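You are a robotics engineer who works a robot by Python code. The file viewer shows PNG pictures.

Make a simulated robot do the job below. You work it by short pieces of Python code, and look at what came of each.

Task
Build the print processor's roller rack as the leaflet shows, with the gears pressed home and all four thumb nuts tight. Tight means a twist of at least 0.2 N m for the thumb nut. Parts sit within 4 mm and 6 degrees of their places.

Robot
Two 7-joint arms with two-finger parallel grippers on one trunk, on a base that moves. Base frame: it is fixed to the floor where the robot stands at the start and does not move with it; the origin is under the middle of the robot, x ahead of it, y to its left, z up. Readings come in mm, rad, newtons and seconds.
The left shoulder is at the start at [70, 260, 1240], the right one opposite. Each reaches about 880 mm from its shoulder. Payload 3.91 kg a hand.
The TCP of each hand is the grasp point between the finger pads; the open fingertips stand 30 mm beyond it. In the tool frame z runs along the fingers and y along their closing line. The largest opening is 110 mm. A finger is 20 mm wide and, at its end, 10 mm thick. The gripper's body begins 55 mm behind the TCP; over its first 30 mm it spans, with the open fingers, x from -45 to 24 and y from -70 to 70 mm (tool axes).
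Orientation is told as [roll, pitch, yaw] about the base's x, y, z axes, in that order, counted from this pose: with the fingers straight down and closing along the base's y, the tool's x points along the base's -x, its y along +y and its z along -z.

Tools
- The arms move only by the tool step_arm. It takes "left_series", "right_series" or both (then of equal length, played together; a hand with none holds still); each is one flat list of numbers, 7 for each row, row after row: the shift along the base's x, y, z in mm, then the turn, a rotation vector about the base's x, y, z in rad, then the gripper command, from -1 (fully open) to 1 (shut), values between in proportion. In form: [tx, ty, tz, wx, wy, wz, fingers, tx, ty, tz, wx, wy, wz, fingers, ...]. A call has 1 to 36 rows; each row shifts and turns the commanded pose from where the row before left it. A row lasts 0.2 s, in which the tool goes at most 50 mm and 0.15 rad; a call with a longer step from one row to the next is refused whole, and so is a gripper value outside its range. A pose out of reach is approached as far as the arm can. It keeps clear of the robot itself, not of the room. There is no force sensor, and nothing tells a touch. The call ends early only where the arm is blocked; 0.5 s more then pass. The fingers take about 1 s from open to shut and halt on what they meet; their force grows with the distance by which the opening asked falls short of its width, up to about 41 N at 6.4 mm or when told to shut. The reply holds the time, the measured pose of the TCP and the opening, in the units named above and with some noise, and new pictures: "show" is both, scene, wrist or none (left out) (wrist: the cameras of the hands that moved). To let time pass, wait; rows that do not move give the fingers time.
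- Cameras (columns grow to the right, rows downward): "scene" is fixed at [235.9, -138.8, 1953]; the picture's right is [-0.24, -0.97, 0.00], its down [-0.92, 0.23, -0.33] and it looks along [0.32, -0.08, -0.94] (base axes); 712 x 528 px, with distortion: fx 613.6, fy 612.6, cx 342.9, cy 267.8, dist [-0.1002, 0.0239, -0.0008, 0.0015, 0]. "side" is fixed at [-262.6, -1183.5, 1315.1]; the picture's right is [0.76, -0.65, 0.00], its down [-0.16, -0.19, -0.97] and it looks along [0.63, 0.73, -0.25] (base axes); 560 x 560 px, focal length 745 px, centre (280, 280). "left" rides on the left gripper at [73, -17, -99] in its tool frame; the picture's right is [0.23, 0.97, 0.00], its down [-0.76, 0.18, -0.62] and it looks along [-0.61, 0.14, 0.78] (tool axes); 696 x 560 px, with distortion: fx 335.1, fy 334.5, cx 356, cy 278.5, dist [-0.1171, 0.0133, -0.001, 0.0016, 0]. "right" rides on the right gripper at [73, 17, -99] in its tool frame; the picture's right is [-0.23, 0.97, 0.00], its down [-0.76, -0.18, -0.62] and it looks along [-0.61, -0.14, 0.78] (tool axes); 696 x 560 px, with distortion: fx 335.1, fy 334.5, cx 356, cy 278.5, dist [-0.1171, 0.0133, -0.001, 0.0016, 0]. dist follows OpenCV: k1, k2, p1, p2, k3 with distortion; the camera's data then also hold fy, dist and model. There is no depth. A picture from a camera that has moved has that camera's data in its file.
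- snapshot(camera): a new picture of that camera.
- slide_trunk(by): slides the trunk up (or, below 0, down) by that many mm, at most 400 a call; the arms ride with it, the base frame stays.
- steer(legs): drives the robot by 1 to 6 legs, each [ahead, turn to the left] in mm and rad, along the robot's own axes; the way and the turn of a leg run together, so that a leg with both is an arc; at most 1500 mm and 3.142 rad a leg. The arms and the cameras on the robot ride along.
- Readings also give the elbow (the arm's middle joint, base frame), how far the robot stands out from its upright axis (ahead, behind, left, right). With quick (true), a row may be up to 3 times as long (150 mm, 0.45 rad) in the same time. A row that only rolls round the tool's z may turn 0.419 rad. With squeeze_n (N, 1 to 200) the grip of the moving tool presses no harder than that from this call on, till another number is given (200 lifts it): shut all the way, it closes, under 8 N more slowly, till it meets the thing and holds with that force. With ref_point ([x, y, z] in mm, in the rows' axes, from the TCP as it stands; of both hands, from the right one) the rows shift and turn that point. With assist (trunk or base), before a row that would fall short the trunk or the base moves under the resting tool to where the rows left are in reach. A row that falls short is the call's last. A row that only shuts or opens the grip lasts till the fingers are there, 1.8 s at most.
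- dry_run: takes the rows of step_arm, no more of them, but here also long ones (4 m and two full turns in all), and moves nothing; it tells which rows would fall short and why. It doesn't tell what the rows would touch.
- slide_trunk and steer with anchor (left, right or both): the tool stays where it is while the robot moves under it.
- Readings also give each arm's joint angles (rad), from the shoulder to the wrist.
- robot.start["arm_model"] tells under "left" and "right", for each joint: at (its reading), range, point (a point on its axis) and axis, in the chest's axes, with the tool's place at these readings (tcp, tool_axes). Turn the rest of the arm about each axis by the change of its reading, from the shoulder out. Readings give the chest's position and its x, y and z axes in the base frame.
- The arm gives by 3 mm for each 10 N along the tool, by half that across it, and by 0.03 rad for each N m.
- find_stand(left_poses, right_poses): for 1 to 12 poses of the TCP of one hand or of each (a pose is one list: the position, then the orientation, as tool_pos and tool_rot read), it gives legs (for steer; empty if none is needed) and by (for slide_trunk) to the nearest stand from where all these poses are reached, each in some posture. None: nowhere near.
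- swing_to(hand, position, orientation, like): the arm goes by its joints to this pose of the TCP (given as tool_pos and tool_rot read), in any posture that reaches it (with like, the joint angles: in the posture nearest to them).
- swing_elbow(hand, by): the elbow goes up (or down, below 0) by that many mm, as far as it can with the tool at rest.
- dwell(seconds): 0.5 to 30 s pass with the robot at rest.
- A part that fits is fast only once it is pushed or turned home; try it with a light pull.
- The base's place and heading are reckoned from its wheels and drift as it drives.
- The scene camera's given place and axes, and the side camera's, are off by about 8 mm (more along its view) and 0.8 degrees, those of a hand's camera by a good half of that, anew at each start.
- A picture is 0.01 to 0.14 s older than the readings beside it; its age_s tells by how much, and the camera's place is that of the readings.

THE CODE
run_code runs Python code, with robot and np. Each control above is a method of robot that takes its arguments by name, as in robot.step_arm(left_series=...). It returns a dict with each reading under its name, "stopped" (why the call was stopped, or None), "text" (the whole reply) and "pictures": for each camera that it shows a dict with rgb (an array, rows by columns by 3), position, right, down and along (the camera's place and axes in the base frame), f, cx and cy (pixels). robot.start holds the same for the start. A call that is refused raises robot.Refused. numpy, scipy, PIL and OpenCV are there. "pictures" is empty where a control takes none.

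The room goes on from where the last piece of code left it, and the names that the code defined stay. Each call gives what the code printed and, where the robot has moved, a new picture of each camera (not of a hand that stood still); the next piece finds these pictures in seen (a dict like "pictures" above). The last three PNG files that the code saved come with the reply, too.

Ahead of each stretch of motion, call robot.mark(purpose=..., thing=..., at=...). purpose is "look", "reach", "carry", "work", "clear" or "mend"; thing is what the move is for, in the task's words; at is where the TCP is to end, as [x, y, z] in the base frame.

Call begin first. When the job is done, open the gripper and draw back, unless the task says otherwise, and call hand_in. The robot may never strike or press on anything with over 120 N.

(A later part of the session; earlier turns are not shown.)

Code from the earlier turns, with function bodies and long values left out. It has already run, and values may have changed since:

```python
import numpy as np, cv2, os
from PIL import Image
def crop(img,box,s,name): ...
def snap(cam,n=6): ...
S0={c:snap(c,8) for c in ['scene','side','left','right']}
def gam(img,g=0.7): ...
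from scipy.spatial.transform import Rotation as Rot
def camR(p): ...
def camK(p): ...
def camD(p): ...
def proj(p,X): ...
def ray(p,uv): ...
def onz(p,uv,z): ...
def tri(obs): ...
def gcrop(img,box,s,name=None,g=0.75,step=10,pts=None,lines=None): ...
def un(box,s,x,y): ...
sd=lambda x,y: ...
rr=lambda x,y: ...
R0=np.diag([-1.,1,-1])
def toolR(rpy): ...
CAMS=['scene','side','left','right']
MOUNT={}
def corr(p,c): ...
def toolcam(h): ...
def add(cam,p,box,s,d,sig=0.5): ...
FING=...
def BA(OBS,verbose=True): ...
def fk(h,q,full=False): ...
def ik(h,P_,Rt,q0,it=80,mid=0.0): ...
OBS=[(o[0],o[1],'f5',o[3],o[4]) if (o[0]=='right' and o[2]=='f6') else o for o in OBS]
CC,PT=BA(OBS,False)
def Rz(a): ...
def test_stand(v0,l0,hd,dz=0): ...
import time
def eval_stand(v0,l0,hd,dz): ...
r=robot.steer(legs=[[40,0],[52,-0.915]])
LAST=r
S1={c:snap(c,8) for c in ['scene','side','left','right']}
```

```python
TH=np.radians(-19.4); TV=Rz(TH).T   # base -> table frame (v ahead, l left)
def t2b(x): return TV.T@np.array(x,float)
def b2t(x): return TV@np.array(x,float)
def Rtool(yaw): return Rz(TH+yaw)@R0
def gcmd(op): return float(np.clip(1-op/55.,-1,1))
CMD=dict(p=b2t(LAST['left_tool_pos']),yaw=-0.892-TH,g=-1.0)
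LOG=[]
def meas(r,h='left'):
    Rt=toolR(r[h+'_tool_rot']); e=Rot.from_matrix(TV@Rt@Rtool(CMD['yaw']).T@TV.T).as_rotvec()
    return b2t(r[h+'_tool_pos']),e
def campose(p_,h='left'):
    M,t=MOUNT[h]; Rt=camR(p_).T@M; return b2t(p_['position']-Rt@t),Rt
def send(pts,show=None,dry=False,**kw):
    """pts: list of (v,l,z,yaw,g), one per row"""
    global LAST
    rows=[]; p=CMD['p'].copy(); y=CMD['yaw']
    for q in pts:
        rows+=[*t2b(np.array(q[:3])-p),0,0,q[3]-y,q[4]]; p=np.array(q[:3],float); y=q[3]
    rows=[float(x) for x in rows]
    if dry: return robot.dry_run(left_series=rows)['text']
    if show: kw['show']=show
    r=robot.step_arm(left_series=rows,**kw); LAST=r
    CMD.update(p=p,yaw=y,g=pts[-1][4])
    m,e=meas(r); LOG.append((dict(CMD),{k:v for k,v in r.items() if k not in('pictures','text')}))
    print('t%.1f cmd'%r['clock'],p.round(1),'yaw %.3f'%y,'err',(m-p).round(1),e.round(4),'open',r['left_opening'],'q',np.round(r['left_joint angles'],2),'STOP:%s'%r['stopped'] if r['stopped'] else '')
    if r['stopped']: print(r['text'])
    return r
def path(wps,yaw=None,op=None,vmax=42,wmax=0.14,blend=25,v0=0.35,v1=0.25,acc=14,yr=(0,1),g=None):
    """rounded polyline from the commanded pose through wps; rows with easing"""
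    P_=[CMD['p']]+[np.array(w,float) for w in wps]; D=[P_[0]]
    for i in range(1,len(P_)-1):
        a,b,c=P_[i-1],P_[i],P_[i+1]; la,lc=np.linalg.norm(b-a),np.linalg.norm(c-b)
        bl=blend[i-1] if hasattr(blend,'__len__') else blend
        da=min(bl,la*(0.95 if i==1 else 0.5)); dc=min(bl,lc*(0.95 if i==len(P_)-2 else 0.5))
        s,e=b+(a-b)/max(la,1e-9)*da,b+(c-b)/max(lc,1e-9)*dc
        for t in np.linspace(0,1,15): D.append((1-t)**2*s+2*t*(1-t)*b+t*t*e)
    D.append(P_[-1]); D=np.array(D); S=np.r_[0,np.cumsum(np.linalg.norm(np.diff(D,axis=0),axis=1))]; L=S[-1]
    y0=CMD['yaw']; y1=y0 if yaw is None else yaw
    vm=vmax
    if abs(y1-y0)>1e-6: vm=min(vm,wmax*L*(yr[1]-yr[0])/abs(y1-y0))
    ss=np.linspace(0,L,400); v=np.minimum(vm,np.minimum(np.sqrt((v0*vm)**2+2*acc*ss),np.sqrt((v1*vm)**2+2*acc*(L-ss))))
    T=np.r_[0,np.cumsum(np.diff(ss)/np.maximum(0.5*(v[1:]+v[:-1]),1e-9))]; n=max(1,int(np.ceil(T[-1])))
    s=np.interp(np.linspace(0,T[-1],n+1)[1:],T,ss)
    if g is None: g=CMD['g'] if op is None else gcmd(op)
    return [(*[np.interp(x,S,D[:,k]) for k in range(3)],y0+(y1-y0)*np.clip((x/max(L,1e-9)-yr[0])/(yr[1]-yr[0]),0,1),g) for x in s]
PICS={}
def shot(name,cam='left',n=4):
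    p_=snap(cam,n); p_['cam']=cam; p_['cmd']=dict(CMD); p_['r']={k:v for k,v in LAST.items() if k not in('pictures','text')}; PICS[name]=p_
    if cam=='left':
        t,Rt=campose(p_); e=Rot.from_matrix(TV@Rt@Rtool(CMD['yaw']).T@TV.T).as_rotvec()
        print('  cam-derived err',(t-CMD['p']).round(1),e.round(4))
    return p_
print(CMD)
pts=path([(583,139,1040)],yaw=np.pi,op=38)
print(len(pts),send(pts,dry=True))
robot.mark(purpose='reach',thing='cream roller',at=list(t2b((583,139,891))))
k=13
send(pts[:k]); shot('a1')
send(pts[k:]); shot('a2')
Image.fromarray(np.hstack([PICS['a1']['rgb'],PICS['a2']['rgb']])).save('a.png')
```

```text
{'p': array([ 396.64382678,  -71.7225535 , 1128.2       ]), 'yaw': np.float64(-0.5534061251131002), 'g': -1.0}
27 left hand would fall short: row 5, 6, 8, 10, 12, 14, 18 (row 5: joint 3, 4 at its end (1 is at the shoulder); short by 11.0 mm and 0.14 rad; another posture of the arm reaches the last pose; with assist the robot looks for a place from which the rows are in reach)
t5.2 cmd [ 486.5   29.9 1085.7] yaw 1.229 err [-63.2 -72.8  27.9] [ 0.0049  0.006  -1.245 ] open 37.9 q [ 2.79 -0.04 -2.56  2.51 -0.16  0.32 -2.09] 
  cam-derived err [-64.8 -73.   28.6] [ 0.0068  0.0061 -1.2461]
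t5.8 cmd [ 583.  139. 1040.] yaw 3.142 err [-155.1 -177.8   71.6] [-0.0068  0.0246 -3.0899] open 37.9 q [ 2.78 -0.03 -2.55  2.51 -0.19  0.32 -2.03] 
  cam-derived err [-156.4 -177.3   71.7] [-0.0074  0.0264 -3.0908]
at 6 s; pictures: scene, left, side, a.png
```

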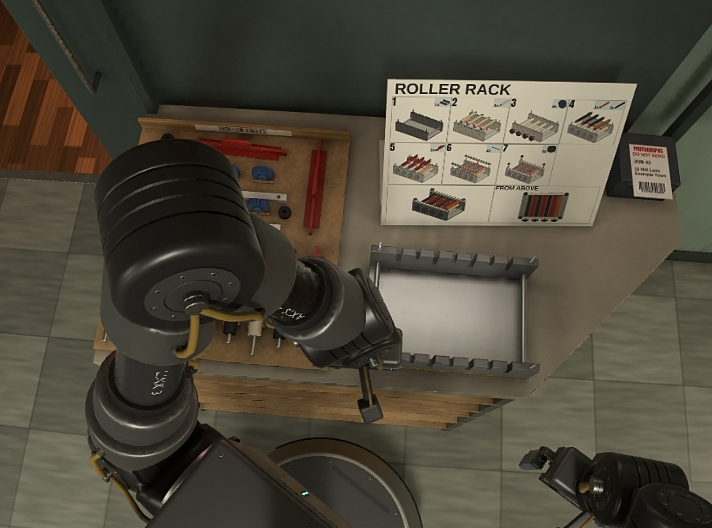

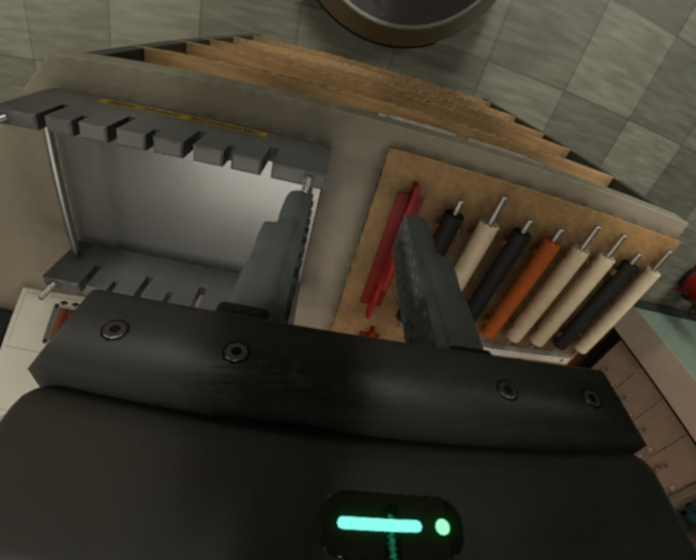

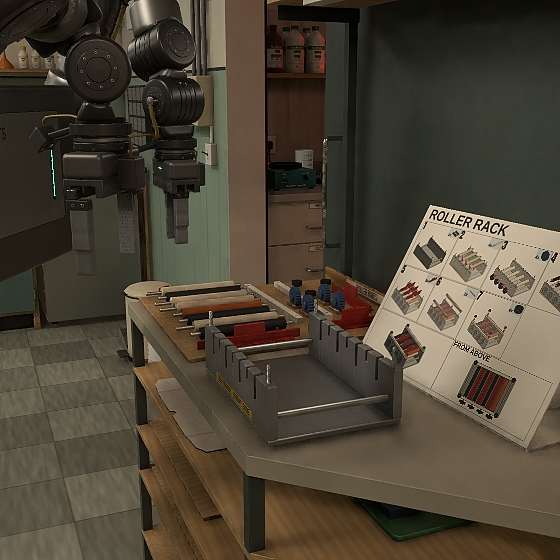

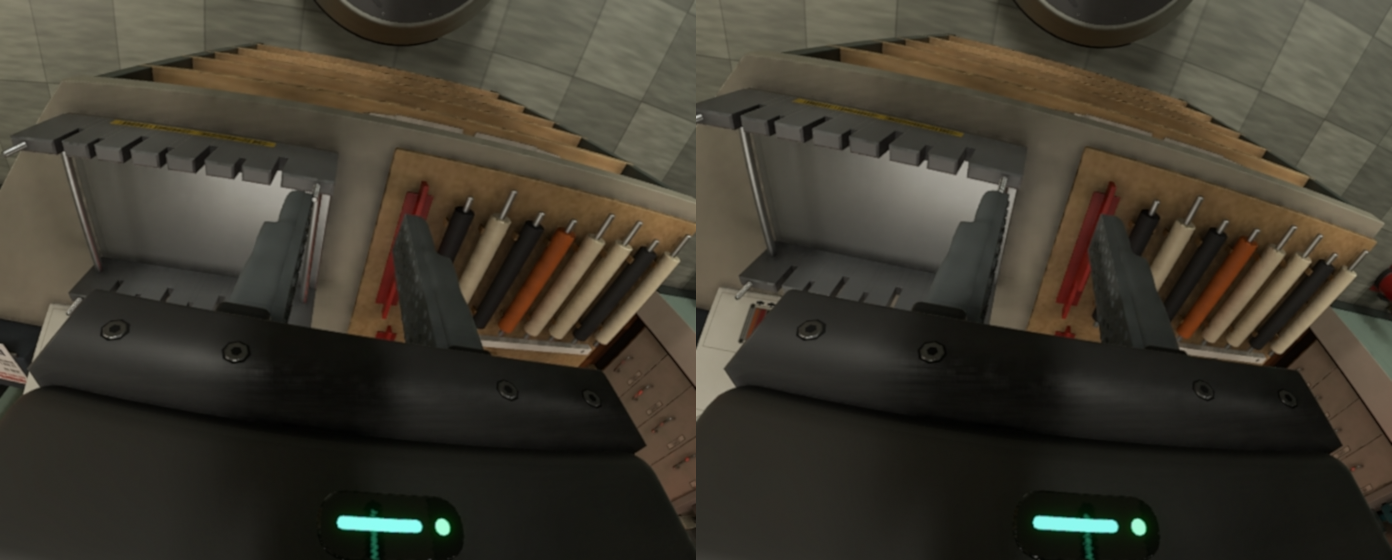

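```python
print(LAST['text'])
def resync():
    p_=robot.snapshot(camera='left')['pictures']['left']; t,Rt=campose(p_)
    M=TV@Rt@R0.T; y=np.arctan2(M[1,0],M[0,0]); y+=2*np.pi*np.round((YEST-y)/(2*np.pi))
    CMD['p']=t; CMD['yaw']=y; return Rot.from_matrix(M@Rz(y).T).as_rotvec()
YEST=0.05
tilt=resync(); print(CMD,tilt)
print('shoulder',b2t(np.array(LAST['chest position'])+np.array(LAST['chest axes']).T@[70,260,0]))
for w in [[(560,-20,1070),(600,139,1030)],[(590,-20,1060),(600,139,1020)],[(590,-20,1060),(610,139,1000),(583,139,891)]]:
    pts=path(w,yaw=np.pi,op=38,blend=100); print(len(pts),send(pts,dry=True))
```

```text
clock: 5.8
left_tool_pos: [390.7, -178.7, 1111.6]
left_tool_rot: [0.016, 0.004, -0.287]
left_opening: 37.9
left_joint angles: [2.775, -0.026, -2.552, 2.51, -0.192, 0.319, -2.03]
left_elbow: [412.4, -54.4, 1582.4]
left hand out of reach, approached as far as the arm can: row 1 (row 1: joint 3, 4 at its end (1 is at the shoulder); short by 5.0 mm and 0.07 rad)
right_tool_pos: [154.5, -404.4, 1148.0]
right_tool_rot: [0.001, -0.001, -0.892]
right_opening: 110.0
right_joint angles: [2.075, 0.548, -1.41, 2.503, -1.449, 0.59, -2.686]
right_elbow: [-20.4, -577.7, 1406.5]
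left joints allow a turn about the tool's z of: [0.873, -4.887]
trunk travel left (down, up): [-750.0, 190.0]
robot x, y, heading: [87.3, -21.2, -0.893]
stands out: [446.0, 284.0, 326.0, 501.0]
chest position: [88.0, -21.3, 1239.3]
chest axes: [[0.6278, -0.7783, -0.0004], [0.7783, 0.6278, -0.0003], [0.0004, -0.0001, 1.0]]
{'p': array([ 426.64258075,  -38.31239526, 1111.6833366 ]), 'yaw': np.float64(0.0507325702208781), 'g': 0.3090909090909091} [ 0.01694512  0.00523891 -0.00003758]
shoulder [ 286.27661294  193.5247868  1239.194     ]
23 every row is in reach
23 every row is in reach
23 every row is in reach
at 6 s; pictures: scene, side
```

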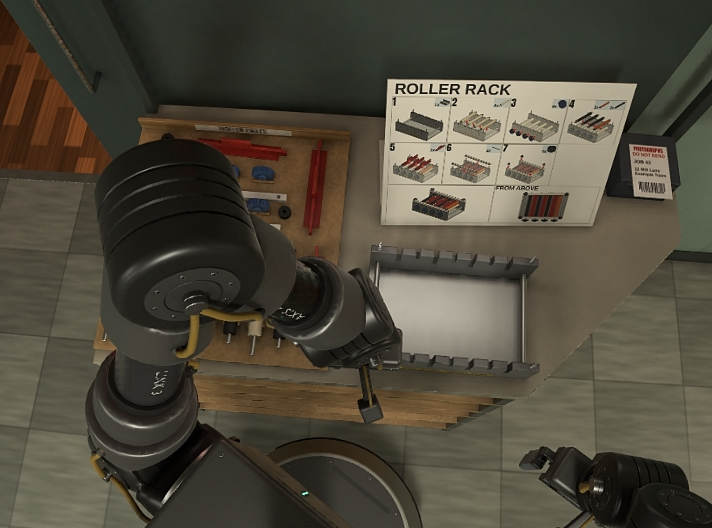

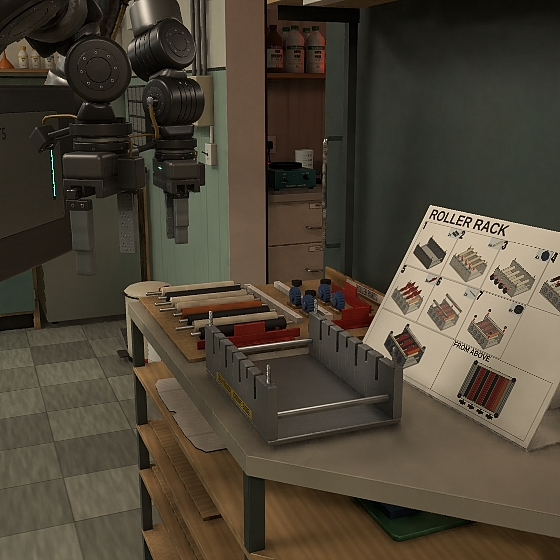

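```python
CMD['tilt']=tilt.copy(); CMD['tilt'][2]=0
def Rfull(yaw,tilt): return TV.T@Rot.from_rotvec(tilt).as_matrix()@Rz(yaw)@R0
def send(pts,show=None,dry=False,tilt=(0,0,0),nt=None,quiet=False,**kw):
    """pts: (v,l,z,yaw,g) per row; the tilt goes to `tilt` over the first nt rows"""
    global LAST
    rows=[]; p=CMD['p'].copy(); Rp=Rfull(CMD['yaw'],CMD['tilt']); t0=CMD['tilt']; nt=nt or max(1,min(len(pts),4))
    for i,q in enumerate(pts):
        tl=t0+(np.array(tilt,float)-t0)*min(1,(i+1)/nt); Rn=Rfull(q[3],tl)
        rows+=[*t2b(np.array(q[:3])-p),*Rot.from_matrix(Rn@Rp.T).as_rotvec(),q[4]]; p=np.array(q[:3],float); Rp=Rn
    rows=[float(round(x,6)) for x in rows]
    t=robot.dry_run(left_series=rows)['text']
    if dry: return t
    if 'every row is in reach' not in t: raise RuntimeError(t)
    if show: kw['show']=show
    r=robot.step_arm(left_series=rows,**kw); LAST=r
    CMD.update(p=p,yaw=pts[-1][3],g=pts[-1][4],tilt=tl)
    m,e=meas(r); LOG.append((dict(CMD),{k:v for k,v in r.items() if k not in('pictures','text')}))
    if not quiet: print('t%.1f n%d cmd'%(r['clock'],len(pts)),p.round(1),'yaw %.3f'%CMD['yaw'],'err',(m-p).round(1),e.round(4),'open',r['left_opening'],'q',np.round(r['left_joint angles'],2))
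    if r['stopped'] or 'out of reach' in r['text']:
        print(r['text']); raise RuntimeError('stopped: %s'%r['stopped'])
    return r
pts=path([(590,-20,1060),(590,139,1000)],yaw=np.pi,op=38,blend=100)
robot.mark(purpose='reach',thing='cream roller',at=list(t2b((583,139,891))))
k=12
send(pts[:k]); shot('a3')
send(pts[k:]); shot('a4')
Image.fromarray(np.hstack([PICS['a3']['rgb'],PICS['a4']['rgb']])).save('a.png')
```

```text
t8.8 n12 cmd [ 569.9    5.2 1056. ] yaw 1.670 err [ 1.5 -0.9  1.5] [-0.0052  0.0015  0.0057] open 37.9 q [ 2.24  0.6  -2.24  2.31 -1.02  0.24 -0.89]
  cam-derived err [1.5 0.6 0.2] [-0.004   0.0006  0.0068]
t11.4 n11 cmd [ 590.  139. 1000.] yaw 3.142 err [1.2 0.8 1. ] [0.003 0.    0.005] open 37.9 q [ 2.15  1.04 -2.27  2.42 -1.24  0.05  0.27]
  cam-derived err [1.2 2.4 2.5] [0.0011 0.0002 0.0034]
at 11 s; pictures: scene, left, side, a.png
```

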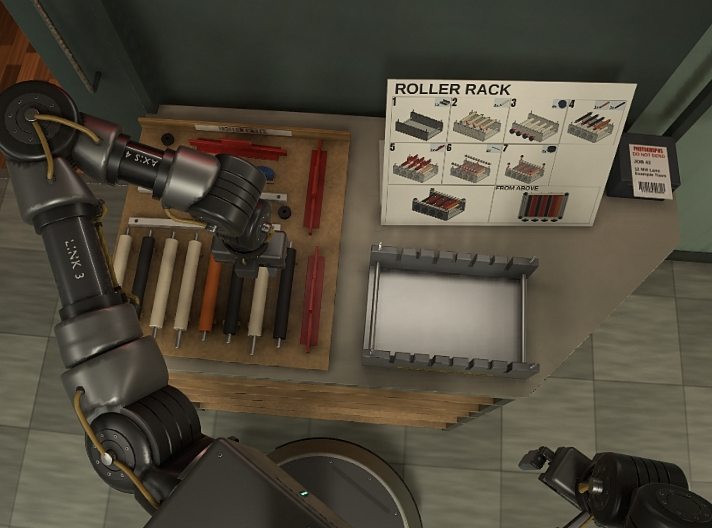

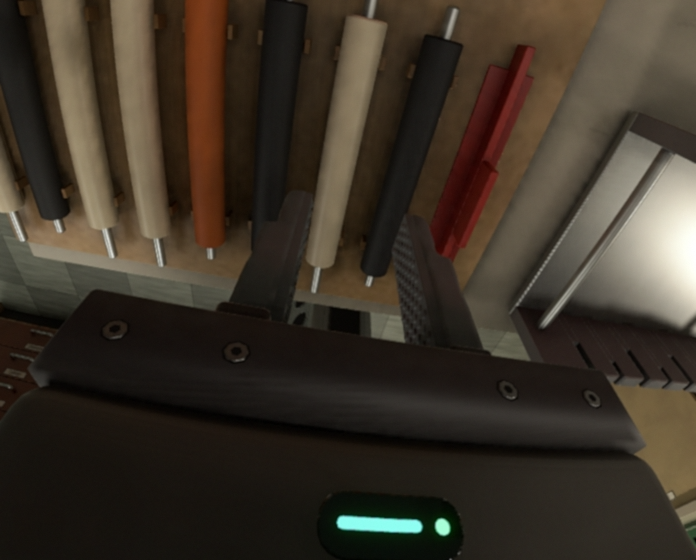

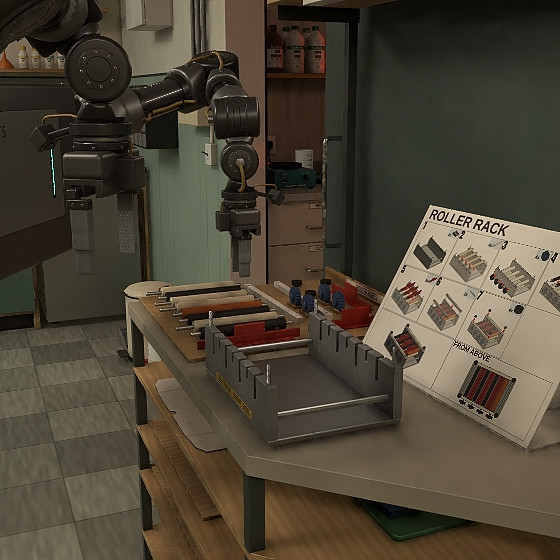

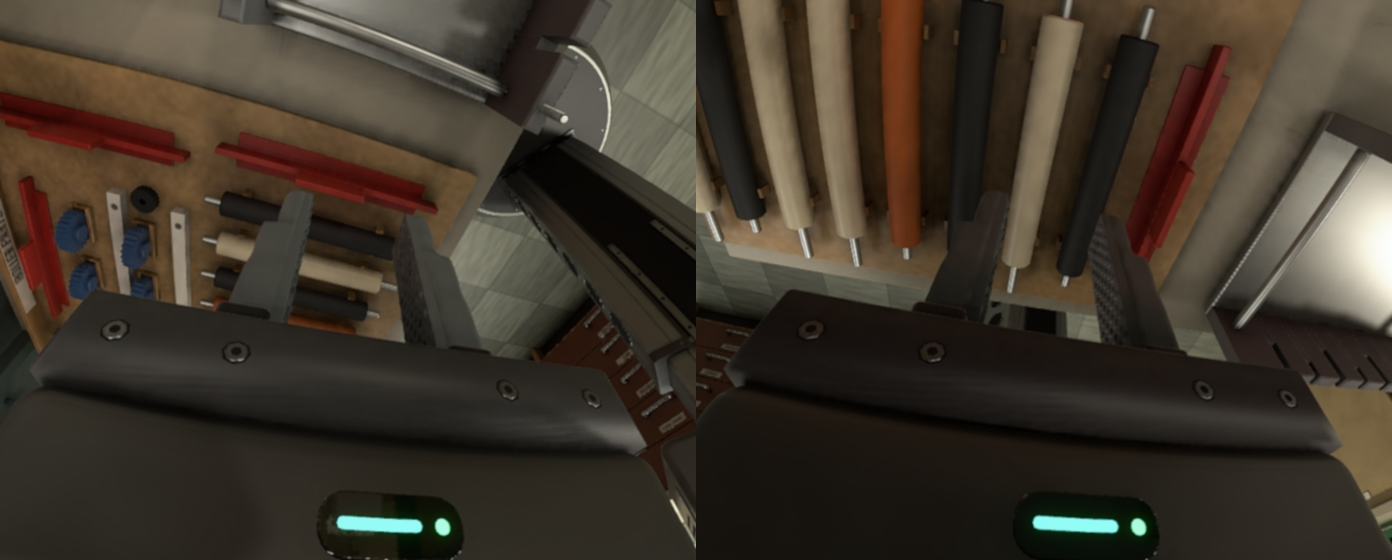

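```python
from scipy.ndimage import map_coordinates, gaussian_filter
PICS['sc2']=snap('scene',8); PICS['sc2']['cam']='scene'
for c in CAMS:
    S0[c]['cam']=c; S1[c]['cam']=c
PICS.update(sc0=S0['scene'],sd0=S0['side'],l0=S0['left'],r0=S0['right'],l1=S1['left'],r1=S1['right'])
for k in('l0','r0'): PICS[k]['pre']=True; PICS[k]['op']=110
for k in('l1','r1'): PICS[k]['op']=110
M={}; PRI={}
def setp(k,v,s=None):
    M[k]=float(v)
    if s is not None: PRI[k]=(float(v),s)
for c in CAMS:
    sg=[5,5,8,.008,.008,.008] if c in('scene','side') else [2.5,2.5,4,.005,.005,.005]
    for i in range(6): M['%s.%d'%(c,i)]=CC[c][i]; PRI['%s.%d'%(c,i)]=(0,sg[i])
for i,s in enumerate([4,4,.01]): setp('D.%d'%i,0,s)
def cam(name,P=None):
    P=P or M; p_=PICS[name]; c=p_['cam']; R=camR(p_); pos=p_['position'].astype(float)
    if c in('left','right') and name+'.0' in P:
        e=np.array([P['%s.%d'%(name,i)] for i in range(6)]); tcp=pos-R.T@MOUNT[c][0]@MOUNT[c][1]
        E=Rot.from_rotvec(TV.T@e[3:]).as_matrix(); pos=tcp+E@(pos-tcp)+TV.T@e[:3]; R=R@E.T
    cc=np.array([P['%s.%d'%(c,i)] for i in range(6)])
    pos=pos+R.T@cc[:3]; R=Rot.from_rotvec(cc[3:]).as_matrix()@R
    if c in('scene','side') or p_.get('pre'):
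        E=Rz(P['D.2']); pos=E@pos+[P['D.0'],P['D.1'],0]; R=R@E.T
    q={k:p_[k] for k in('f','cx','cy','fy','dist') if k in p_}; q['R']=R@TV.T; q['position']=TV@pos
    return q
def seg(a,b,step=3,n=None,m=1.0):
    a=np.array(a,float);b=np.array(b,float); t=(np.arange(n)+0.5)/n; t=0.5+(t-0.5)*m
    return a+(b-a)*t[:,None],np.tile((b-a)/np.linalg.norm(b-a),(n,1))
def cyl(a,b,r,c,n=20,nc=16,caps=(1,1)):
    a=np.array(a,float);b=np.array(b,float); ax=(b-a)/np.linalg.norm(b-a); w=c-a; w=w-ax*(w@ax); d=np.linalg.norm(w); w/=d; s=np.cross(ax,w); out=[]
    ca=min(r/d,0.99); sa=np.sqrt(1-ca*ca)
    if n:
        for sg in(1,-1): o=r*(ca*w+sg*sa*s); out.append(seg(a+o,b+o,n=n,m=0.94))
    t=(np.arange(nc)+0.5)/nc*2*np.pi
    for e,on in zip((a,b),caps):
        if on and nc: out.append((e+r*(np.outer(np.cos(t),w)+np.outer(np.sin(t),s)),np.outer(-np.sin(t),w)+np.outer(np.cos(t),s)))
    return out
def boxe(lo,hi,step=8,bottom=False,n=None):
    out=[]; lo=np.array(lo,float);hi=np.array(hi,float)
    for k in range(3):
        i,j=[x for x in range(3) if x!=k]
        for a in(0,1):
            for b in(0,1):
                A=lo.copy();A[i]=(lo,hi)[a][i];A[j]=(lo,hi)[b][j];B=A.copy();B[k]=hi[k]
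                if not bottom and k!=2 and A[2]==lo[2]: continue
                out.append(seg(A,B,n=n[k],m=0.85))
    return out
# each object: local curves(P,campos) and local solids(P)
def rack_c(P,c):
    g=lambda k:P['rack.'+k]; out=[]; hl=g('hl'); sl=[(g('pitch')*(i-3)/2,)+((g('wt'),g('wb'),g('dd')) if i%2==0 else (g('swt'),g('swb'),g('sd'))) for i in range(7)]
    ends=[-hl]+[x for u,wt,wb,d in sl for x in(u-wt,u+wt)]+[hl]
    for s in(-1,1):
        for v in(s*g('gi'),s*g('go')):
            for i in range(8): out.append(seg((v,ends[2*i],0),(v,ends[2*i+1],0),n=6,m=0.75))
            for u,wt,wb,d in sl:
                for e in(-1,1): out.append(seg((v,u+e*wt,0),(v,u+e*wb,-d),n=6 if d>0 and wb==g('wb') else 3,m=0.75))
                out.append(seg((v,u-wb,-d),(v,u+wb,-d),n=2,m=0.5))
            for e in(-1,1): out.append(seg((v,e*hl,0),(v,e*hl,-70),n=10,m=0.9))
        for u in ends: out.append(seg((s*g('gi'),u,0),(s*g('go'),u,0),n=3,m=0.7))
        for e in(-1,1): out+=cyl((s*g('sv'),e*g('su'),2),(s*g('sv'),e*g('su'),g('sh')-1),g('sr'),c,n=5,nc=0)
    return out
def rack_s(P):
    g=lambda k:P['rack.'+k]; out=[]; hl=g('hl'); sl=[(g('pitch')*(i-3)/2,)+((g('wt'),g('wb'),g('dd')) if i%2==0 else (g('swt'),g('swb'),g('sd'))) for i in range(7)]
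    for v0,v1 in((-g('go'),-g('gi')),(g('gi'),g('go'))):
        for f0,f1 in((0,.25),(.25,.5),(.5,1)):
            ends=[-hl]+[x for u,wt,wb,d in sl for x in(u-wt-(wb-wt)*f0,u+wt+(wb-wt)*f0)]+[hl]
            for i in range(8): out.append(('b',(v0,ends[2*i],-82),(v1,ends[2*i+1],-f0*g('dd'))))
        for u,wt,wb,d in sl: out.append(('b',(v0,u-7,-82),(v1,u+7,-d)))
        for e in(-1,1): out.append(('c',((v0+v1)/2,e*g('su'),0),((v0+v1)/2,e*g('su'),g('sh')),g('sr')))
    for e in(-1,1): out.append(('c',(-g('gi'),e*g('su'),-46),(g('gi'),e*g('su'),-46),5))
    return out
def mk_roller(long):
    def c_(P,c):
        h=P['rol.h']; return cyl((-h,0,0),(h,0,0),P['rol.r'],c,n=24,nc=24)
    def s_(P):
        h=P['rol.h']; return [('c',(-h,0,0),(h,0,0),P['rol.r']),('c',(-P['rol.al'] if long else -P['rol.a'],0,0),(P['rol.a'],0,0),3)]
    return c_,s_
OBJ={'rack':(rack_c,rack_s)}
for k,v in dict(v=565,l=-205,z=938,yaw=0,gi=88,go=102,hl=148,pitch=66,wt=4.6,wb=3.6,dd=38,swt=3.6,swb=2.6,sd=19,su=134,sv=95,sh=25,sr=3).items(): setp('rack.'+k,v,0.05 if k=='yaw' else 10)
for k,v in dict(h=84,r=11,a=103,al=121).items(): setp('rol.'+k,v,5)
LONG={1:1,2:0,3:1,4:1,5:0,6:0,7:1,8:0}
for i in range(1,9):
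    f=b2t(PT['f%d'%i]); n='R%d'%i; OBJ[n]=mk_roller(LONG[i])
    setp(n+'.v',f[0]+(121 if LONG[i] else 103),10); setp(n+'.l',f[1],10); setp(n+'.yaw',0.005,0.05); M[n+'.z']=0
setp('rol.z',870,10)
def opose(n,P):
    z=P[n+'.z']+(P['rol.z'] if n[0]=='R' and n[1:].isdigit() else 0)
    c,s=np.cos(P[n+'.yaw']),np.sin(P[n+'.yaw']); R=np.array([[c,-s,0],[s,c,0],[0,0,1.]])
    if n+'.pit' in P: R=R@Rot.from_rotvec([P.get(n+'.rol',0),P[n+'.pit'],0]).as_matrix()
    return R,np.array([P[n+'.v'],P[n+'.l'],z])
def curves(n,P,cpos):
    R,t=opose(n,P); cs=OBJ[n][0](P,R.T@(cpos-t))
    return np.vstack([c[0] for c in cs])@R.T+t,np.vstack([c[1] for c in cs])@R.T
def occluded(X,cpos,objs,P,eps=0.25):
    occ=np.zeros(len(X),bool)
    for n in objs:
        R,t=opose(n,P); O=(X-t)@R; D=(cpos-t)@R-O; D/=np.linalg.norm(D,axis=1)[:,None]; D[np.abs(D)<1e-9]=1e-9
        for s in OBJ[n][1](P):
            if s[0]=='b':
                lo=np.array(s[1])+eps;hi=np.array(s[2])-eps; t0=(lo-O)/D;t1=(hi-O)/D
                a=np.minimum(t0,t1).max(1);b=np.maximum(t0,t1).min(1); occ|=(b>a)&(b>0)
            else:
                A=np.array(s[1],float);B=np.array(s[2],float);L=np.linalg.norm(B-A);ax=(B-A)/L;r=s[3]-eps
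                o=O-A;oa=o@ax;da=D@ax;da[np.abs(da)<1e-9]=1e-9;op_=o-np.outer(oa,ax);dp=D-np.outer(da,ax)
                qa=(dp*dp).sum(1)+1e-12;qb=(op_*dp).sum(1);qc=(op_*op_).sum(1)-r*r;ds=qb*qb-qa*qc;sq=np.sqrt(np.maximum(ds,0))
                a=np.maximum((-qb-sq)/qa,np.minimum((eps-oa)/da,(L-eps-oa)/da));b=np.minimum((-qb+sq)/qa,np.maximum((eps-oa)/da,(L-eps-oa)/da)); occ|=(ds>0)&(b>a)&(b>0)
    return occ
def tcam(h,P=None):
    P=P or M; return corr(toolcam(h),np.array([P['%s.%d'%(h,i)] for i in range(6)]))
def maskof(name):
    p_=PICS[name]; H,W=p_['rgb'].shape[:2]; m=np.zeros((H,W),np.uint8); c=p_['cam']
    if c in('left','right'):
        poly=[(0,420),(24,372),(42,335),(88,285),(350,322),(610,362),(652,445),(696,470),(696,560),(0,560)] if c=='left' else [(0,560),(92,465),(125,385),(400,348),(632,312),(696,395),(696,560)]
        cv2.fillPoly(m,[np.array(poly,np.int32)],1); op=p_.get('op') or p_['r'][c+'_opening']
        for s in(-1,1):
            for (y0,y1,z0,z1,x) in((0,10,-10,30,10),(0,18,-50,4,10.5),(-1,22,-58,-44,13)):
                B=[(a,s*(op/2+b),z) for a in(-x,x) for b in(y0,y1) for z in(z0,z1)]
                cv2.fillConvexPoly(m,cv2.convexHull(np.round(proj(tcam(c),B)).astype(np.int32)),1)
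        m=cv2.dilate(m,np.ones((9,9),np.uint8))
    for poly in p_.get('masks',[]): cv2.fillPoly(m,[np.array(poly,np.int32)],1)
    m[:3]=1;m[-3:]=1;m[:,:3]=1;m[:,-3:]=1
    return m
def visible(name,n,objs,P=None):
    P=P or M; q=cam(name,P); X,T=curves(n,P,q['position']); cz=(X-q['position'])@q['R'].T
    ok=(cz[:,2]>20)&(np.hypot(cz[:,0],cz[:,1])<1.7*cz[:,2]); uv=proj(q,X); p_=PICS[name]
    if 'mask' not in p_: p_['mask']=maskof(name)
    m=p_['mask']; u=np.clip(np.round(uv[:,0]),0,m.shape[1]-1).astype(int); v=np.clip(np.round(uv[:,1]),0,m.shape[0]-1).astype(int)
    ok&=m[v,u]==0; ok&=~occluded(X,q['position'],objs,P)
    tn=proj(q,X+0.1*T)-uv; ln=np.linalg.norm(tn,axis=1); tn/=ln[:,None]+1e-12
    return np.where(ok)[0],uv,np.c_[-tn[:,1],tn[:,0]]
def overlay(name,objs,box=None,s=2,out=None,g=0.7,occ=None,extra=None):
    img=PICS[name]['rgb']; box=box or (0,0,img.shape[1],img.shape[0]); im=gcrop(img,box,s,g=g,step=20 if s<5 else 10)
    for n in objs:
        i,uv,_=visible(name,n,occ or objs)
        for u,v in uv[i]: cv2.circle(im,(int(((u-box[0]+.5)*s-.5)*16),int(((v-box[1]+.5)*s-.5)*16)),18,(0,255,0),-1,cv2.LINE_AA,4)
    if extra is not None:
        for u,v in proj(cam(name),extra):
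            if abs(u)<3000 and abs(v)<3000: cv2.circle(im,(int(((u-box[0]+.5)*s-.5)*16),int(((v-box[1]+.5)*s-.5)*16)),40,(0,255,255),1,cv2.LINE_AA,4)
    if out: Image.fromarray(im).save(out)
    return im
ALL=list(OBJ)
overlay('a1',ALL,(0,80,696,360),2,'a.png'); overlay('a4',ALL,(0,0,696,400),2,'b.png'); overlay('sd0',ALL,(140,270,420,455),5,'c.png')
```

```text
at 11 s; pictures: a.png, b.png, c.png
```

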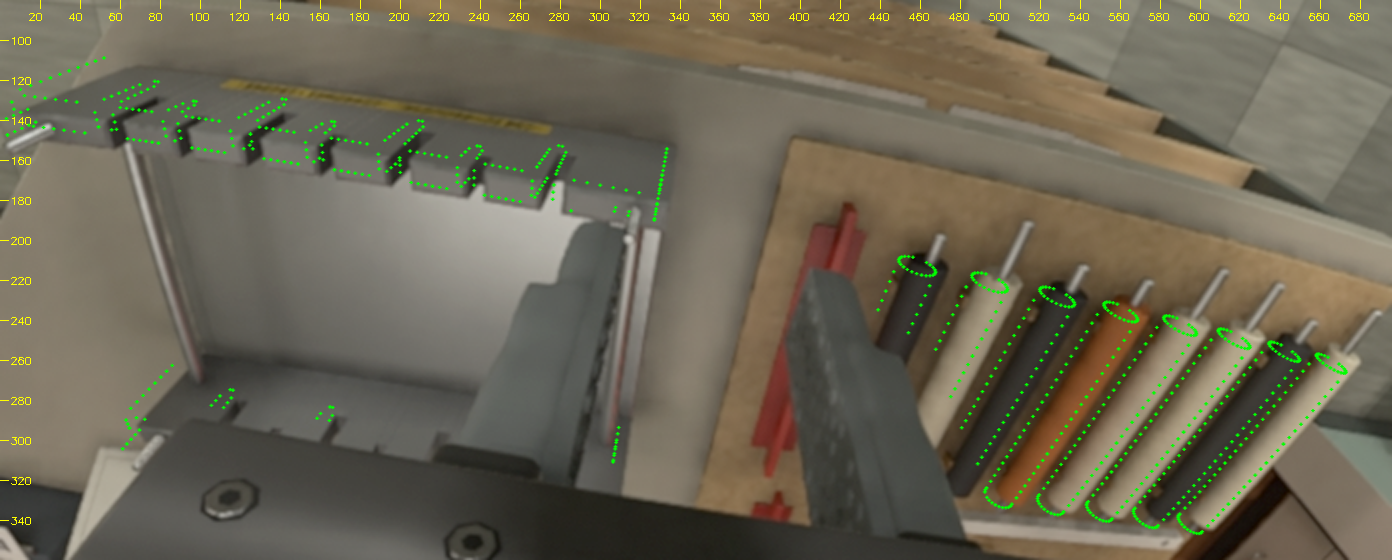

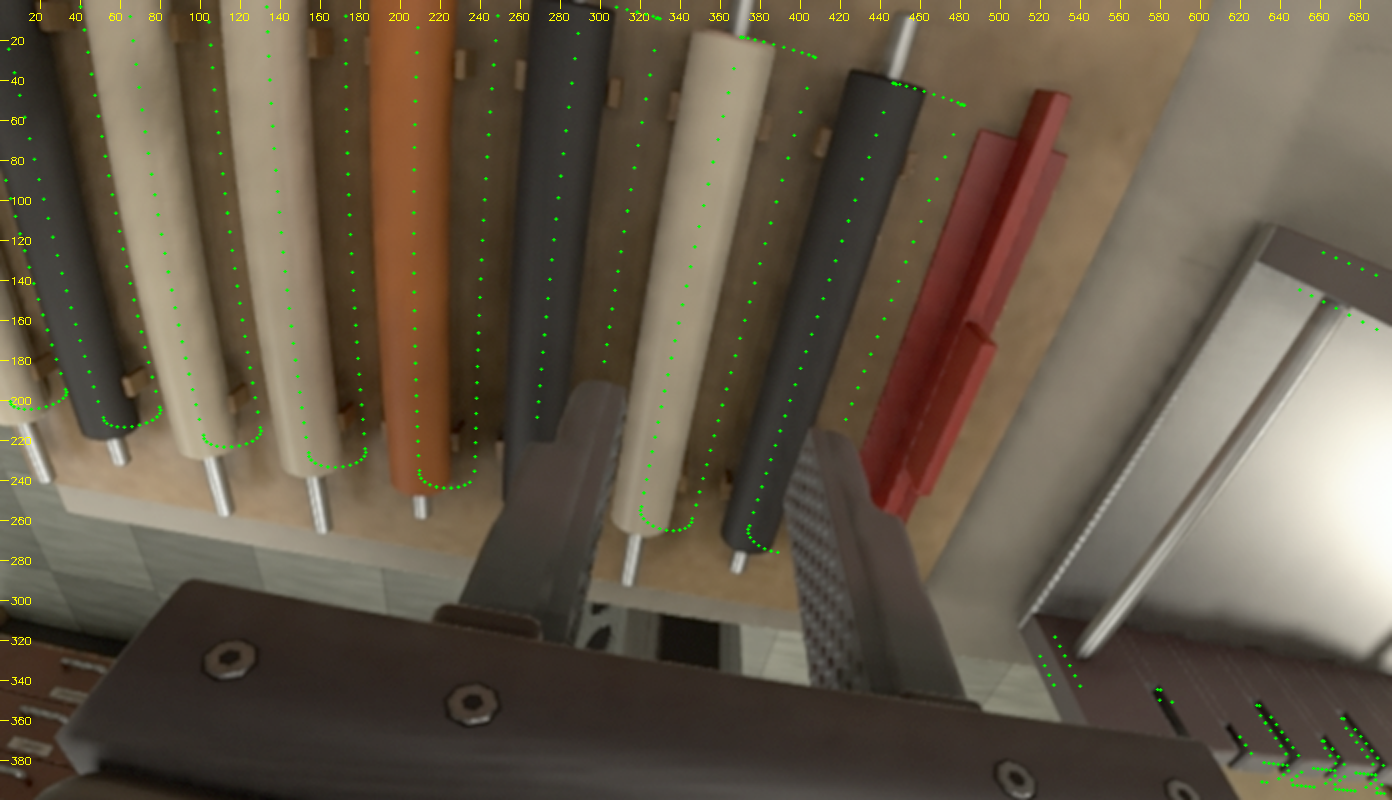

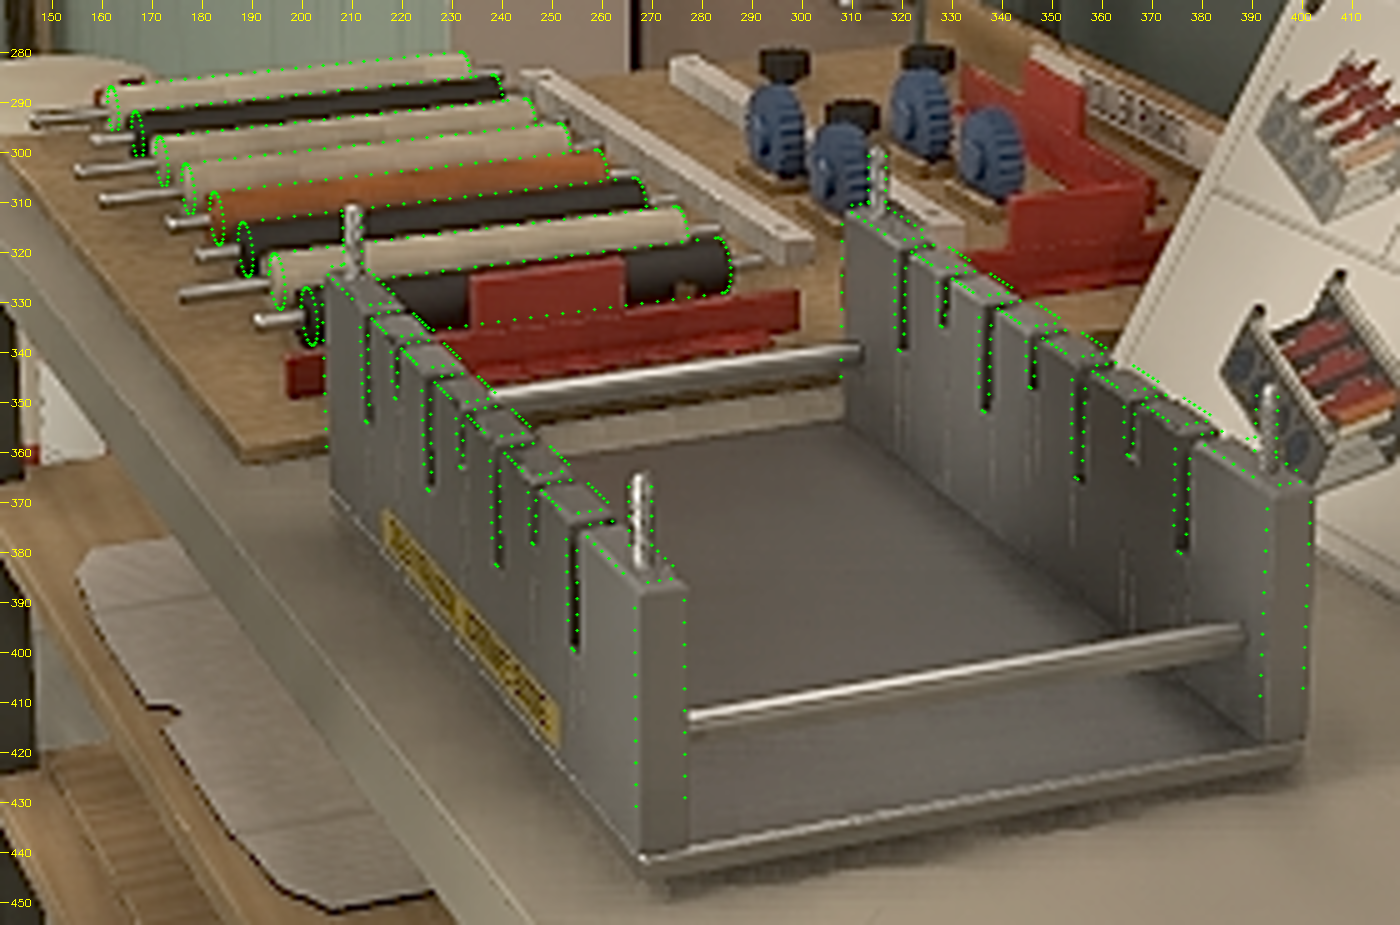

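```python
PO=[]  # picture, point name, uv, sigma
picname={id(S0['scene']):'sc0',id(S0['side']):'sd0',id(S0['left']):'l0',id(S0['right']):'r0'}
def mpoint(k,P):
    if k[0] in 'fb' and k[1:].isdigit():
        i=int(k[1:]); R,t=opose('R%d'%i,P); return t+R@[P['rol.a'] if k[0]=='b' else -(P['rol.al'] if LONG[i] else P['rol.a']),0,0]
    if k[0]=='s' and len(k)==4:
        R,t=opose('rack',P); return t+R@[P['rack.sv']*(1 if k[1]=='B' else -1),P['rack.su']*(1 if k[2]=='L' else -1),P['rack.sh'] if k[3]=='t' else 0]
for o in OBS:
    if o[2][0] in 'fbs': PO.append((picname[id(o[1])],o[2],o[3],o[4]*1.3))
def addp(name,box,s,d,sig=0.8):
    for k,xy in d.items(): PO.append((name,k,un(box,s,*xy),sig))
addp('a1',(0,80),2,dict(f8=(941,236),f7=(1028,224),f6=(1083,268),f5=(1148,283),f4=(1224,271),f3=(1279,286),f2=(1312,323),f1=(1377,313),sFRt=(10,146),sFRb=(48,127),sFLt=(629,240),sFLb=(636,210),sBRt=(137,467),sBRb=(161,439)))
addp('a4',(0,0),2,dict(f1=(45,480),f2=(121,463),f3=(225,514),f4=(322,530),f5=(421,517),f7=(628,584),f8=(737,571)),1.2)
addp('l1',(436,90),4,dict(f8=(403,207),f7=(571,92),f6=(736,113),f5=(896,70)))
addp('l1',(185,150),5,dict(sFLt=(1030,352),sFLb=(1020,275),sBLb=(1222,925)))
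FING=FING[:8]
for i,s in enumerate([10,10,.03]): PRI['D.%d'%i]=(0,s)
def poseerr(name,sp=0.8,sr=0.0015):
    for i in range(6): setp('%s.%d'%(name,i),0,sp if i<3 else sr)
for n in('l0','r0','l1','r1','a1','a2','a3','a4'): poseerr(n)
def measure(name,n,objs,w=3,thr=4,sig=0.6):
    p_=PICS[name]
    if 'sm' not in p_: p_['sm']=np.stack([gaussian_filter(p_['rgb'][...,k].astype(np.float32),sig) for k in range(3)])
    i,uv,nr=visible(name,n,objs); uv=uv[i]; nr=nr[i]
    if not len(i): return None
    ts=np.arange(-w-0.5,w+0.51,0.25); tg=np.c_[nr[:,1],-nr[:,0]]; pr=0
    for o in(-0.7,0,0.7):
        Q=uv[:,None,:]+ts[None,:,None]*nr[:,None,:]+o*tg[:,None,:]
        pr=pr+np.stack([map_coordinates(p_['sm'][k],[Q[...,1],Q[...,0]],order=1,mode='nearest') for k in range(3)],-1)/3
    G=np.linalg.norm(pr[:,4:]-pr[:,:-4],axis=-1); tt=ts[2:-2]
    pk=np.zeros_like(G); pk[:,1:-1]=G[:,1:-1]*((G[:,1:-1]>=G[:,2:])&(G[:,1:-1]>=G[:,:-2]))
    j=np.argmax(pk*np.exp(-0.5*(tt/(0.7*w))**2),1); a=np.arange(len(j)); ok=pk[a,j]>thr; j=np.clip(j,2,len(tt)-3)
    y0,y1,y2=G[a,j-2],G[a,j],G[a,j+2]; d=tt[j]+0.5*np.clip(0.5*(y0-y2)/np.minimum(y0-2*y1+y2,-1e-6),-0.6,0.6)
    return i[ok],(uv+d[:,None]*nr)[ok],nr[ok]
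def fit(free,views,w=3,edges=True,PO_=(),fing=True,esig=1.0,it=6,occ=None,verbose=True):
    """views: {picture:[objects]}; Gauss-Newton with robust weights"""
    E=[]
    if edges:
        for name,objs in views.items():
            for n in objs:
                e=measure(name,n,(occ or {}).get(name,objs) if not isinstance(occ,list) else occ,w)
                if e is not None and len(e[0]): E.append((name,n)+e)
    class Tr(dict):
        def __getitem__(s,k): s.used.add(k); return dict.__getitem__(s,k)
        def get(s,k,d=None): s.used.add(k); return dict.get(s,k,d)
    blocks=[]
    for name,n,i,uv,nr in E:
        def f(P,name=name,n=n,i=i,uv=uv,nr=nr):
            q=cam(name,P); X,_=curves(n,P,q['position']); return ((proj(q,X[i])-uv)*nr).sum(1)/esig
        blocks.append((f,0.35/esig,(name,n)))
    for name in {o[0] for o in PO_}:
        oo=[o for o in PO_ if o[0]==name]
        def f(P,name=name,oo=oo): return ((proj(cam(name,P),[mpoint(o[1],P) for o in oo])-[o[2] for o in oo])/np.array([o[3] for o in oo])[:,None]).ravel()
        blocks.append((f,1.5,(name,'pts')))
    if fing: blocks.append((lambda P:np.concatenate([(proj(tcam(h,P),Xt)[0]-uv)/1.0 for h,Xt,uv in FING]),2,('fing','')))
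    ix={k:i for i,k in enumerate(free)}; N=len(free); deps=[]
    for f,_,_ in blocks:
        T=Tr(M); T.used=set(); f(T); deps.append([k for k in T.used if k in ix])
    for _ in range(it):
        H=np.zeros((N,N)); g=np.zeros(N); stats={}
        for (f,c,tag),dk in zip(blocks,deps):
            r=f(M); stats[tag]=r
            if not dk: continue
            J=np.zeros((len(r),len(dk)))
            for j,k in enumerate(dk): v=M[k]; M[k]=v+1e-5; J[:,j]=(f(M)-r)/1e-5; M[k]=v
            W=1/(1+(r/(c*(w/1.5 if tag[1] not in('pts','') else 1)))**2); jj=[ix[k] for k in dk]; H[np.ix_(jj,jj)]+=J.T@(J*W[:,None]); g[jj]+=J.T@(W*r)
        for k in free:
            m,s=PRI.get(k,(M[k],100.)); H[ix[k],ix[k]]+=1/s**2; g[ix[k]]+=(M[k]-m)/s**2
        d=-np.linalg.solve(H,g)
        for k in free: M[k]+=d[ix[k]]
    SD=dict(zip(free,np.sqrt(np.diag(np.linalg.inv(H)))))
    if verbose:
        per={}
        for (a,b),r in stats.items(): per.setdefault((a,'p' if b=='pts' else ''),[]).append(r)
        print(' '.join('%s%s:%d/%.2f'%(a,b,len(np.concatenate(r)),np.median(np.abs(np.concatenate(r)))) for (a,b),r in per.items()))
    return SD
def keys(*pre): return [k for k in M if any(k.startswith(p+'.') for p in pre) and not(k[0]=='R' and k.endswith('.z'))]
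def show(SD,*pre):
    for p_ in pre: print(p_,' '.join('%s=%.*f(%.*f)'%(k.split('.')[1],4 if SD.get(k,1)<0.02 else 1,M[k],4 if SD.get(k,1)<0.02 else 1,SD.get(k,0)) for k in keys(p_)))
RS=['R%d'%i for i in range(1,9)]; HP=['l0','r0','l1','r1','a1','a2','a3','a4']
SD=fit(keys(*CAMS,'D','rol',*RS,*HP)+['rack.'+k for k in('v','l','z','yaw','su','sv','sh')],{},edges=False,PO_=PO)
show(SD,*CAMS,'D','rack','rol',*RS)
PICS['sd0']['masks']=[[(232,322),(265,319),(266,332),(300,326),(300,337),(232,347)]]
PICS['sc0']['masks']=[[(310,380),(370,310),(520,255),(712,200),(712,528),(310,528)]]
VIEWS={'sc0':RS,'sc2':['rack'],'sd0':ALL,'l0':ALL,'r0':ALL,'l1':ALL,'r1':['rack'],'a1':ALL,'a2':ALL,'a3':ALL,'a4':ALL}
t0=time.time()
for w in(4,3,2):
    SD=fit(keys(*CAMS,'D','rol','rack',*RS,*HP),VIEWS,w=w,PO_=PO,it=3); print(time.time()-t0)
show(SD,*CAMS,'D','rack','rol',*RS,*HP)
overlay('a1',ALL,(0,80,696,360),2,'a.png'); overlay('a4',ALL,(0,0,696,400),2,'b.png'); overlay('a3',ALL,(0,0,696,350),2,'c.png')
```

```text
sd0p:42/0.27 r0p:28/0.30 a4p:14/0.33 a1p:28/0.23 sc0p:38/0.26 l0p:20/0.24 l1p:14/0.27 fing:16/0.46
scene 0=-2.2(3.9) 1=-1.3(4.1) 2=-3.2(2.5) 3=0.0013(0.0039) 4=0.0076(0.0035) 5=-0.0020(0.0024)
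side 0=-0.5(3.1) 1=4.4(2.5) 2=-0.9(4.7) 3=-0.0018(0.0018) 4=-0.0041(0.0023) 5=-0.0025(0.0025)
left 0=0.7(0.4) 1=1.9(0.5) 2=2.8(0.5) 3=0.0011(0.0024) 4=0.0018(0.0018) 5=0.0024(0.0019)
right 0=-4.1(0.5) 1=-3.7(0.5) 2=0.5(0.6) 3=-0.0020(0.0032) 4=-0.0054(0.0024) 5=-0.0017(0.0021)
D 0=-0.5(1.2) 1=-0.7(1.7) 2=0.0159(0.0027)
rack v=568.4(1.1) l=-197.3(0.8) z=937.5(1.1) yaw=0.0143(0.0028) gi=88.0(0.0) go=102.0(0.0) hl=148.0(0.0) pitch=66.0(0.0) wt=4.6(0.0) wb=3.6(0.0) dd=38.0(0.0) swt=3.6(0.0) swb=2.6(0.0) sd=19.0(0.0) su=134.3(0.5) sv=95.1(0.4) sh=25.0(0.5) sr=3.0(0.0)
rol h=84.0(5.0) r=11.0(5.0) a=102.8(0.5) al=121.1(0.9) z=870.2(1.1)
R1 v=576.0(1.4) l=426.0(1.5) yaw=0.0199(0.0075)
R2 v=576.8(1.2) l=376.1(4.7) yaw=-0.0(0.0)
R3 v=577.6(1.4) l=329.4(5.2) yaw=-0.0(0.0)
R4 v=578.5(1.3) l=283.9(5.2) yaw=-0.0(0.0)
R5 v=579.3(0.9) l=242.1(1.1) yaw=0.0206(0.0072)
R6 v=580.1(0.9) l=196.0(1.1) yaw=0.0228(0.0071)
R7 v=581.2(1.1) l=150.4(1.0) yaw=0.0234(0.0065)
R8 v=581.7(0.9) l=104.1(0.9) yaw=0.0224(0.0069)
sc0:667/0.40 sc2:630/0.22 sd0:976/0.35 l0:228/0.43 r0:738/0.25 l1:622/0.32 r1:290/0.32 a1:837/0.43 a2:825/0.38 a3:211/0.55 a4:460/0.56 sd0p:42/0.37 r0p:28/0.39 a4p:14/0.53 a1p:28/0.42 sc0p:38/0.53 l0p:20/0.43 l1p:14/0.35 fing:16/0.58
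7.786123752593994
sc0:671/0.22 sc2:621/0.20 sd0:951/0.26 l0:236/0.39 r0:730/0.20 l1:632/0.23 r1:289/0.20 a1:818/0.23 a2:823/0.26 a3:216/0.32 a4:516/0.39 sd0p:42/0.46 r0p:28/0.23 a4p:14/0.73 a1p:28/0.45 sc0p:38/0.59 l0p:20/0.40 l1p:14/0.39 fing:16/0.67
13.84973692893982
sc0:666/0.20 sc2:625/0.18 sd0:943/0.22 l0:229/0.35 r0:718/0.19 l1:626/0.22 r1:286/0.19 a1:778/0.19 a2:765/0.20 a3:217/0.20 a4:497/0.31 sd0p:42/0.43 r0p:28/0.33 a4p:14/0.93 a1p:28/0.41 sc0p:38/0.52 l0p:20/0.41 l1p:14/0.36 fing:16/0.66
22.33910083770752
scene 0=-4.6(2.1) 1=-1.2(2.7) 2=-4.5(1.4) 3=0.0016(0.0024) 4=0.0047(0.0018) 5=-0.0014(0.0017)
side 0=2.3(2.4) 1=3.9(1.1) 2=-2.4(2.4) 3=-0.0011(0.0007) 4=-0.0023(0.0017) 5=-0.0023(0.0011)
left 0=0.9(0.3) 1=1.9(0.3) 2=3.4(0.5) 3=0.0009(0.0010) 4=0.0023(0.0012) 5=0.0048(0.0013)
right 0=-4.0(0.3) 1=-3.3(0.3) 2=0.1(0.5) 3=-0.0040(0.0016) 4=-0.0040(0.0015) 5=-0.0017(0.0015)
D 0=0.2(0.9) 1=-2.0(1.0) 2=0.0186(0.0015)
rack v=570.3(0.5) l=-197.8(0.5) z=936.0(0.6) yaw=0.0178(0.0016) gi=87.9(0.2) go=101.5(0.2) hl=149.8(0.3) pitch=65.9(0.1) wt=4.4(0.1) wb=4.3(0.1) dd=36.0(0.3) swt=3.4(0.1) swb=3.3(0.2) sd=17.3(0.3) su=135.3(0.3) sv=95.1(0.2) sh=26.0(0.4) sr=1.9(0.1)
rol h=85.7(0.2) r=11.7(0.0) a=102.4(0.3) al=120.0(0.3) z=869.0(0.7)
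R1 v=574.7(0.8) l=426.5(0.9) yaw=0.0232(0.0034)
R2 v=576.0(0.8) l=380.1(0.8) yaw=0.0219(0.0030)
R3 v=576.6(0.7) l=334.3(0.8) yaw=0.0222(0.0026)
R4 v=577.5(0.6) l=288.5(0.7) yaw=0.0214(0.0024)
R5 v=578.8(0.6) l=242.5(0.6) yaw=0.0204(0.0023)
R6 v=579.9(0.5) l=196.2(0.6) yaw=0.0225(0.0023)
R7 v=580.6(0.5) l=150.6(0.5) yaw=0.0222(0.0022)
R8 v=582.1(0.5) l=104.4(0.5) yaw=0.0228(0.0021)
l0 0=0.1(0.7) 1=-0.6(0.7) 2=0.5(0.5) 3=-0.0003(0.0012) 4=0.0001(0.0013) 5=-0.0004(0.0013)
r0 0=-0.1(0.6) 1=0.5(0.7) 2=0.4(0.5) 3=0.0003(0.0012) 4=-0.0000(0.0013) 5=0.0002(0.0013)
l1 0=1.6(0.5) 1=1.1(0.5) 2=-0.5(0.4) 3=0.0003(0.0010) 4=-0.0013(0.0012) 5=0.0000(0.0008)
r1 0=-0.9(0.6) 1=-0.1(0.6) 2=0.4(0.6) 3=0.0004(0.0013) 4=0.0001(0.0013) 5=-0.0000(0.0013)
a1 0=-0.0(0.4) 1=0.7(0.4) 2=0.3(0.4) 3=0.0001(0.0008) 4=-0.0003(0.0011) 5=-0.0006(0.0007)
a2 0=0.1(0.4) 1=-0.4(0.4) 2=0.1(0.4) 3=-0.0007(0.0009) 4=0.0001(0.0011) 5=0.0013(0.0007)
a3 0=-0.0(0.5) 1=-0.9(0.5) 2=-0.0(0.4) 3=-0.0004(0.0012) 4=0.0002(0.0014) 5=-0.0004(0.0009)
a4 0=-0.4(0.6) 1=-1.0(0.6) 2=-1.1(0.4) 3=0.0004(0.0010) 4=-0.0006(0.0013) 5=0.0004(0.0008)
at 11 s; pictures: a.png, b.png, c.png
```

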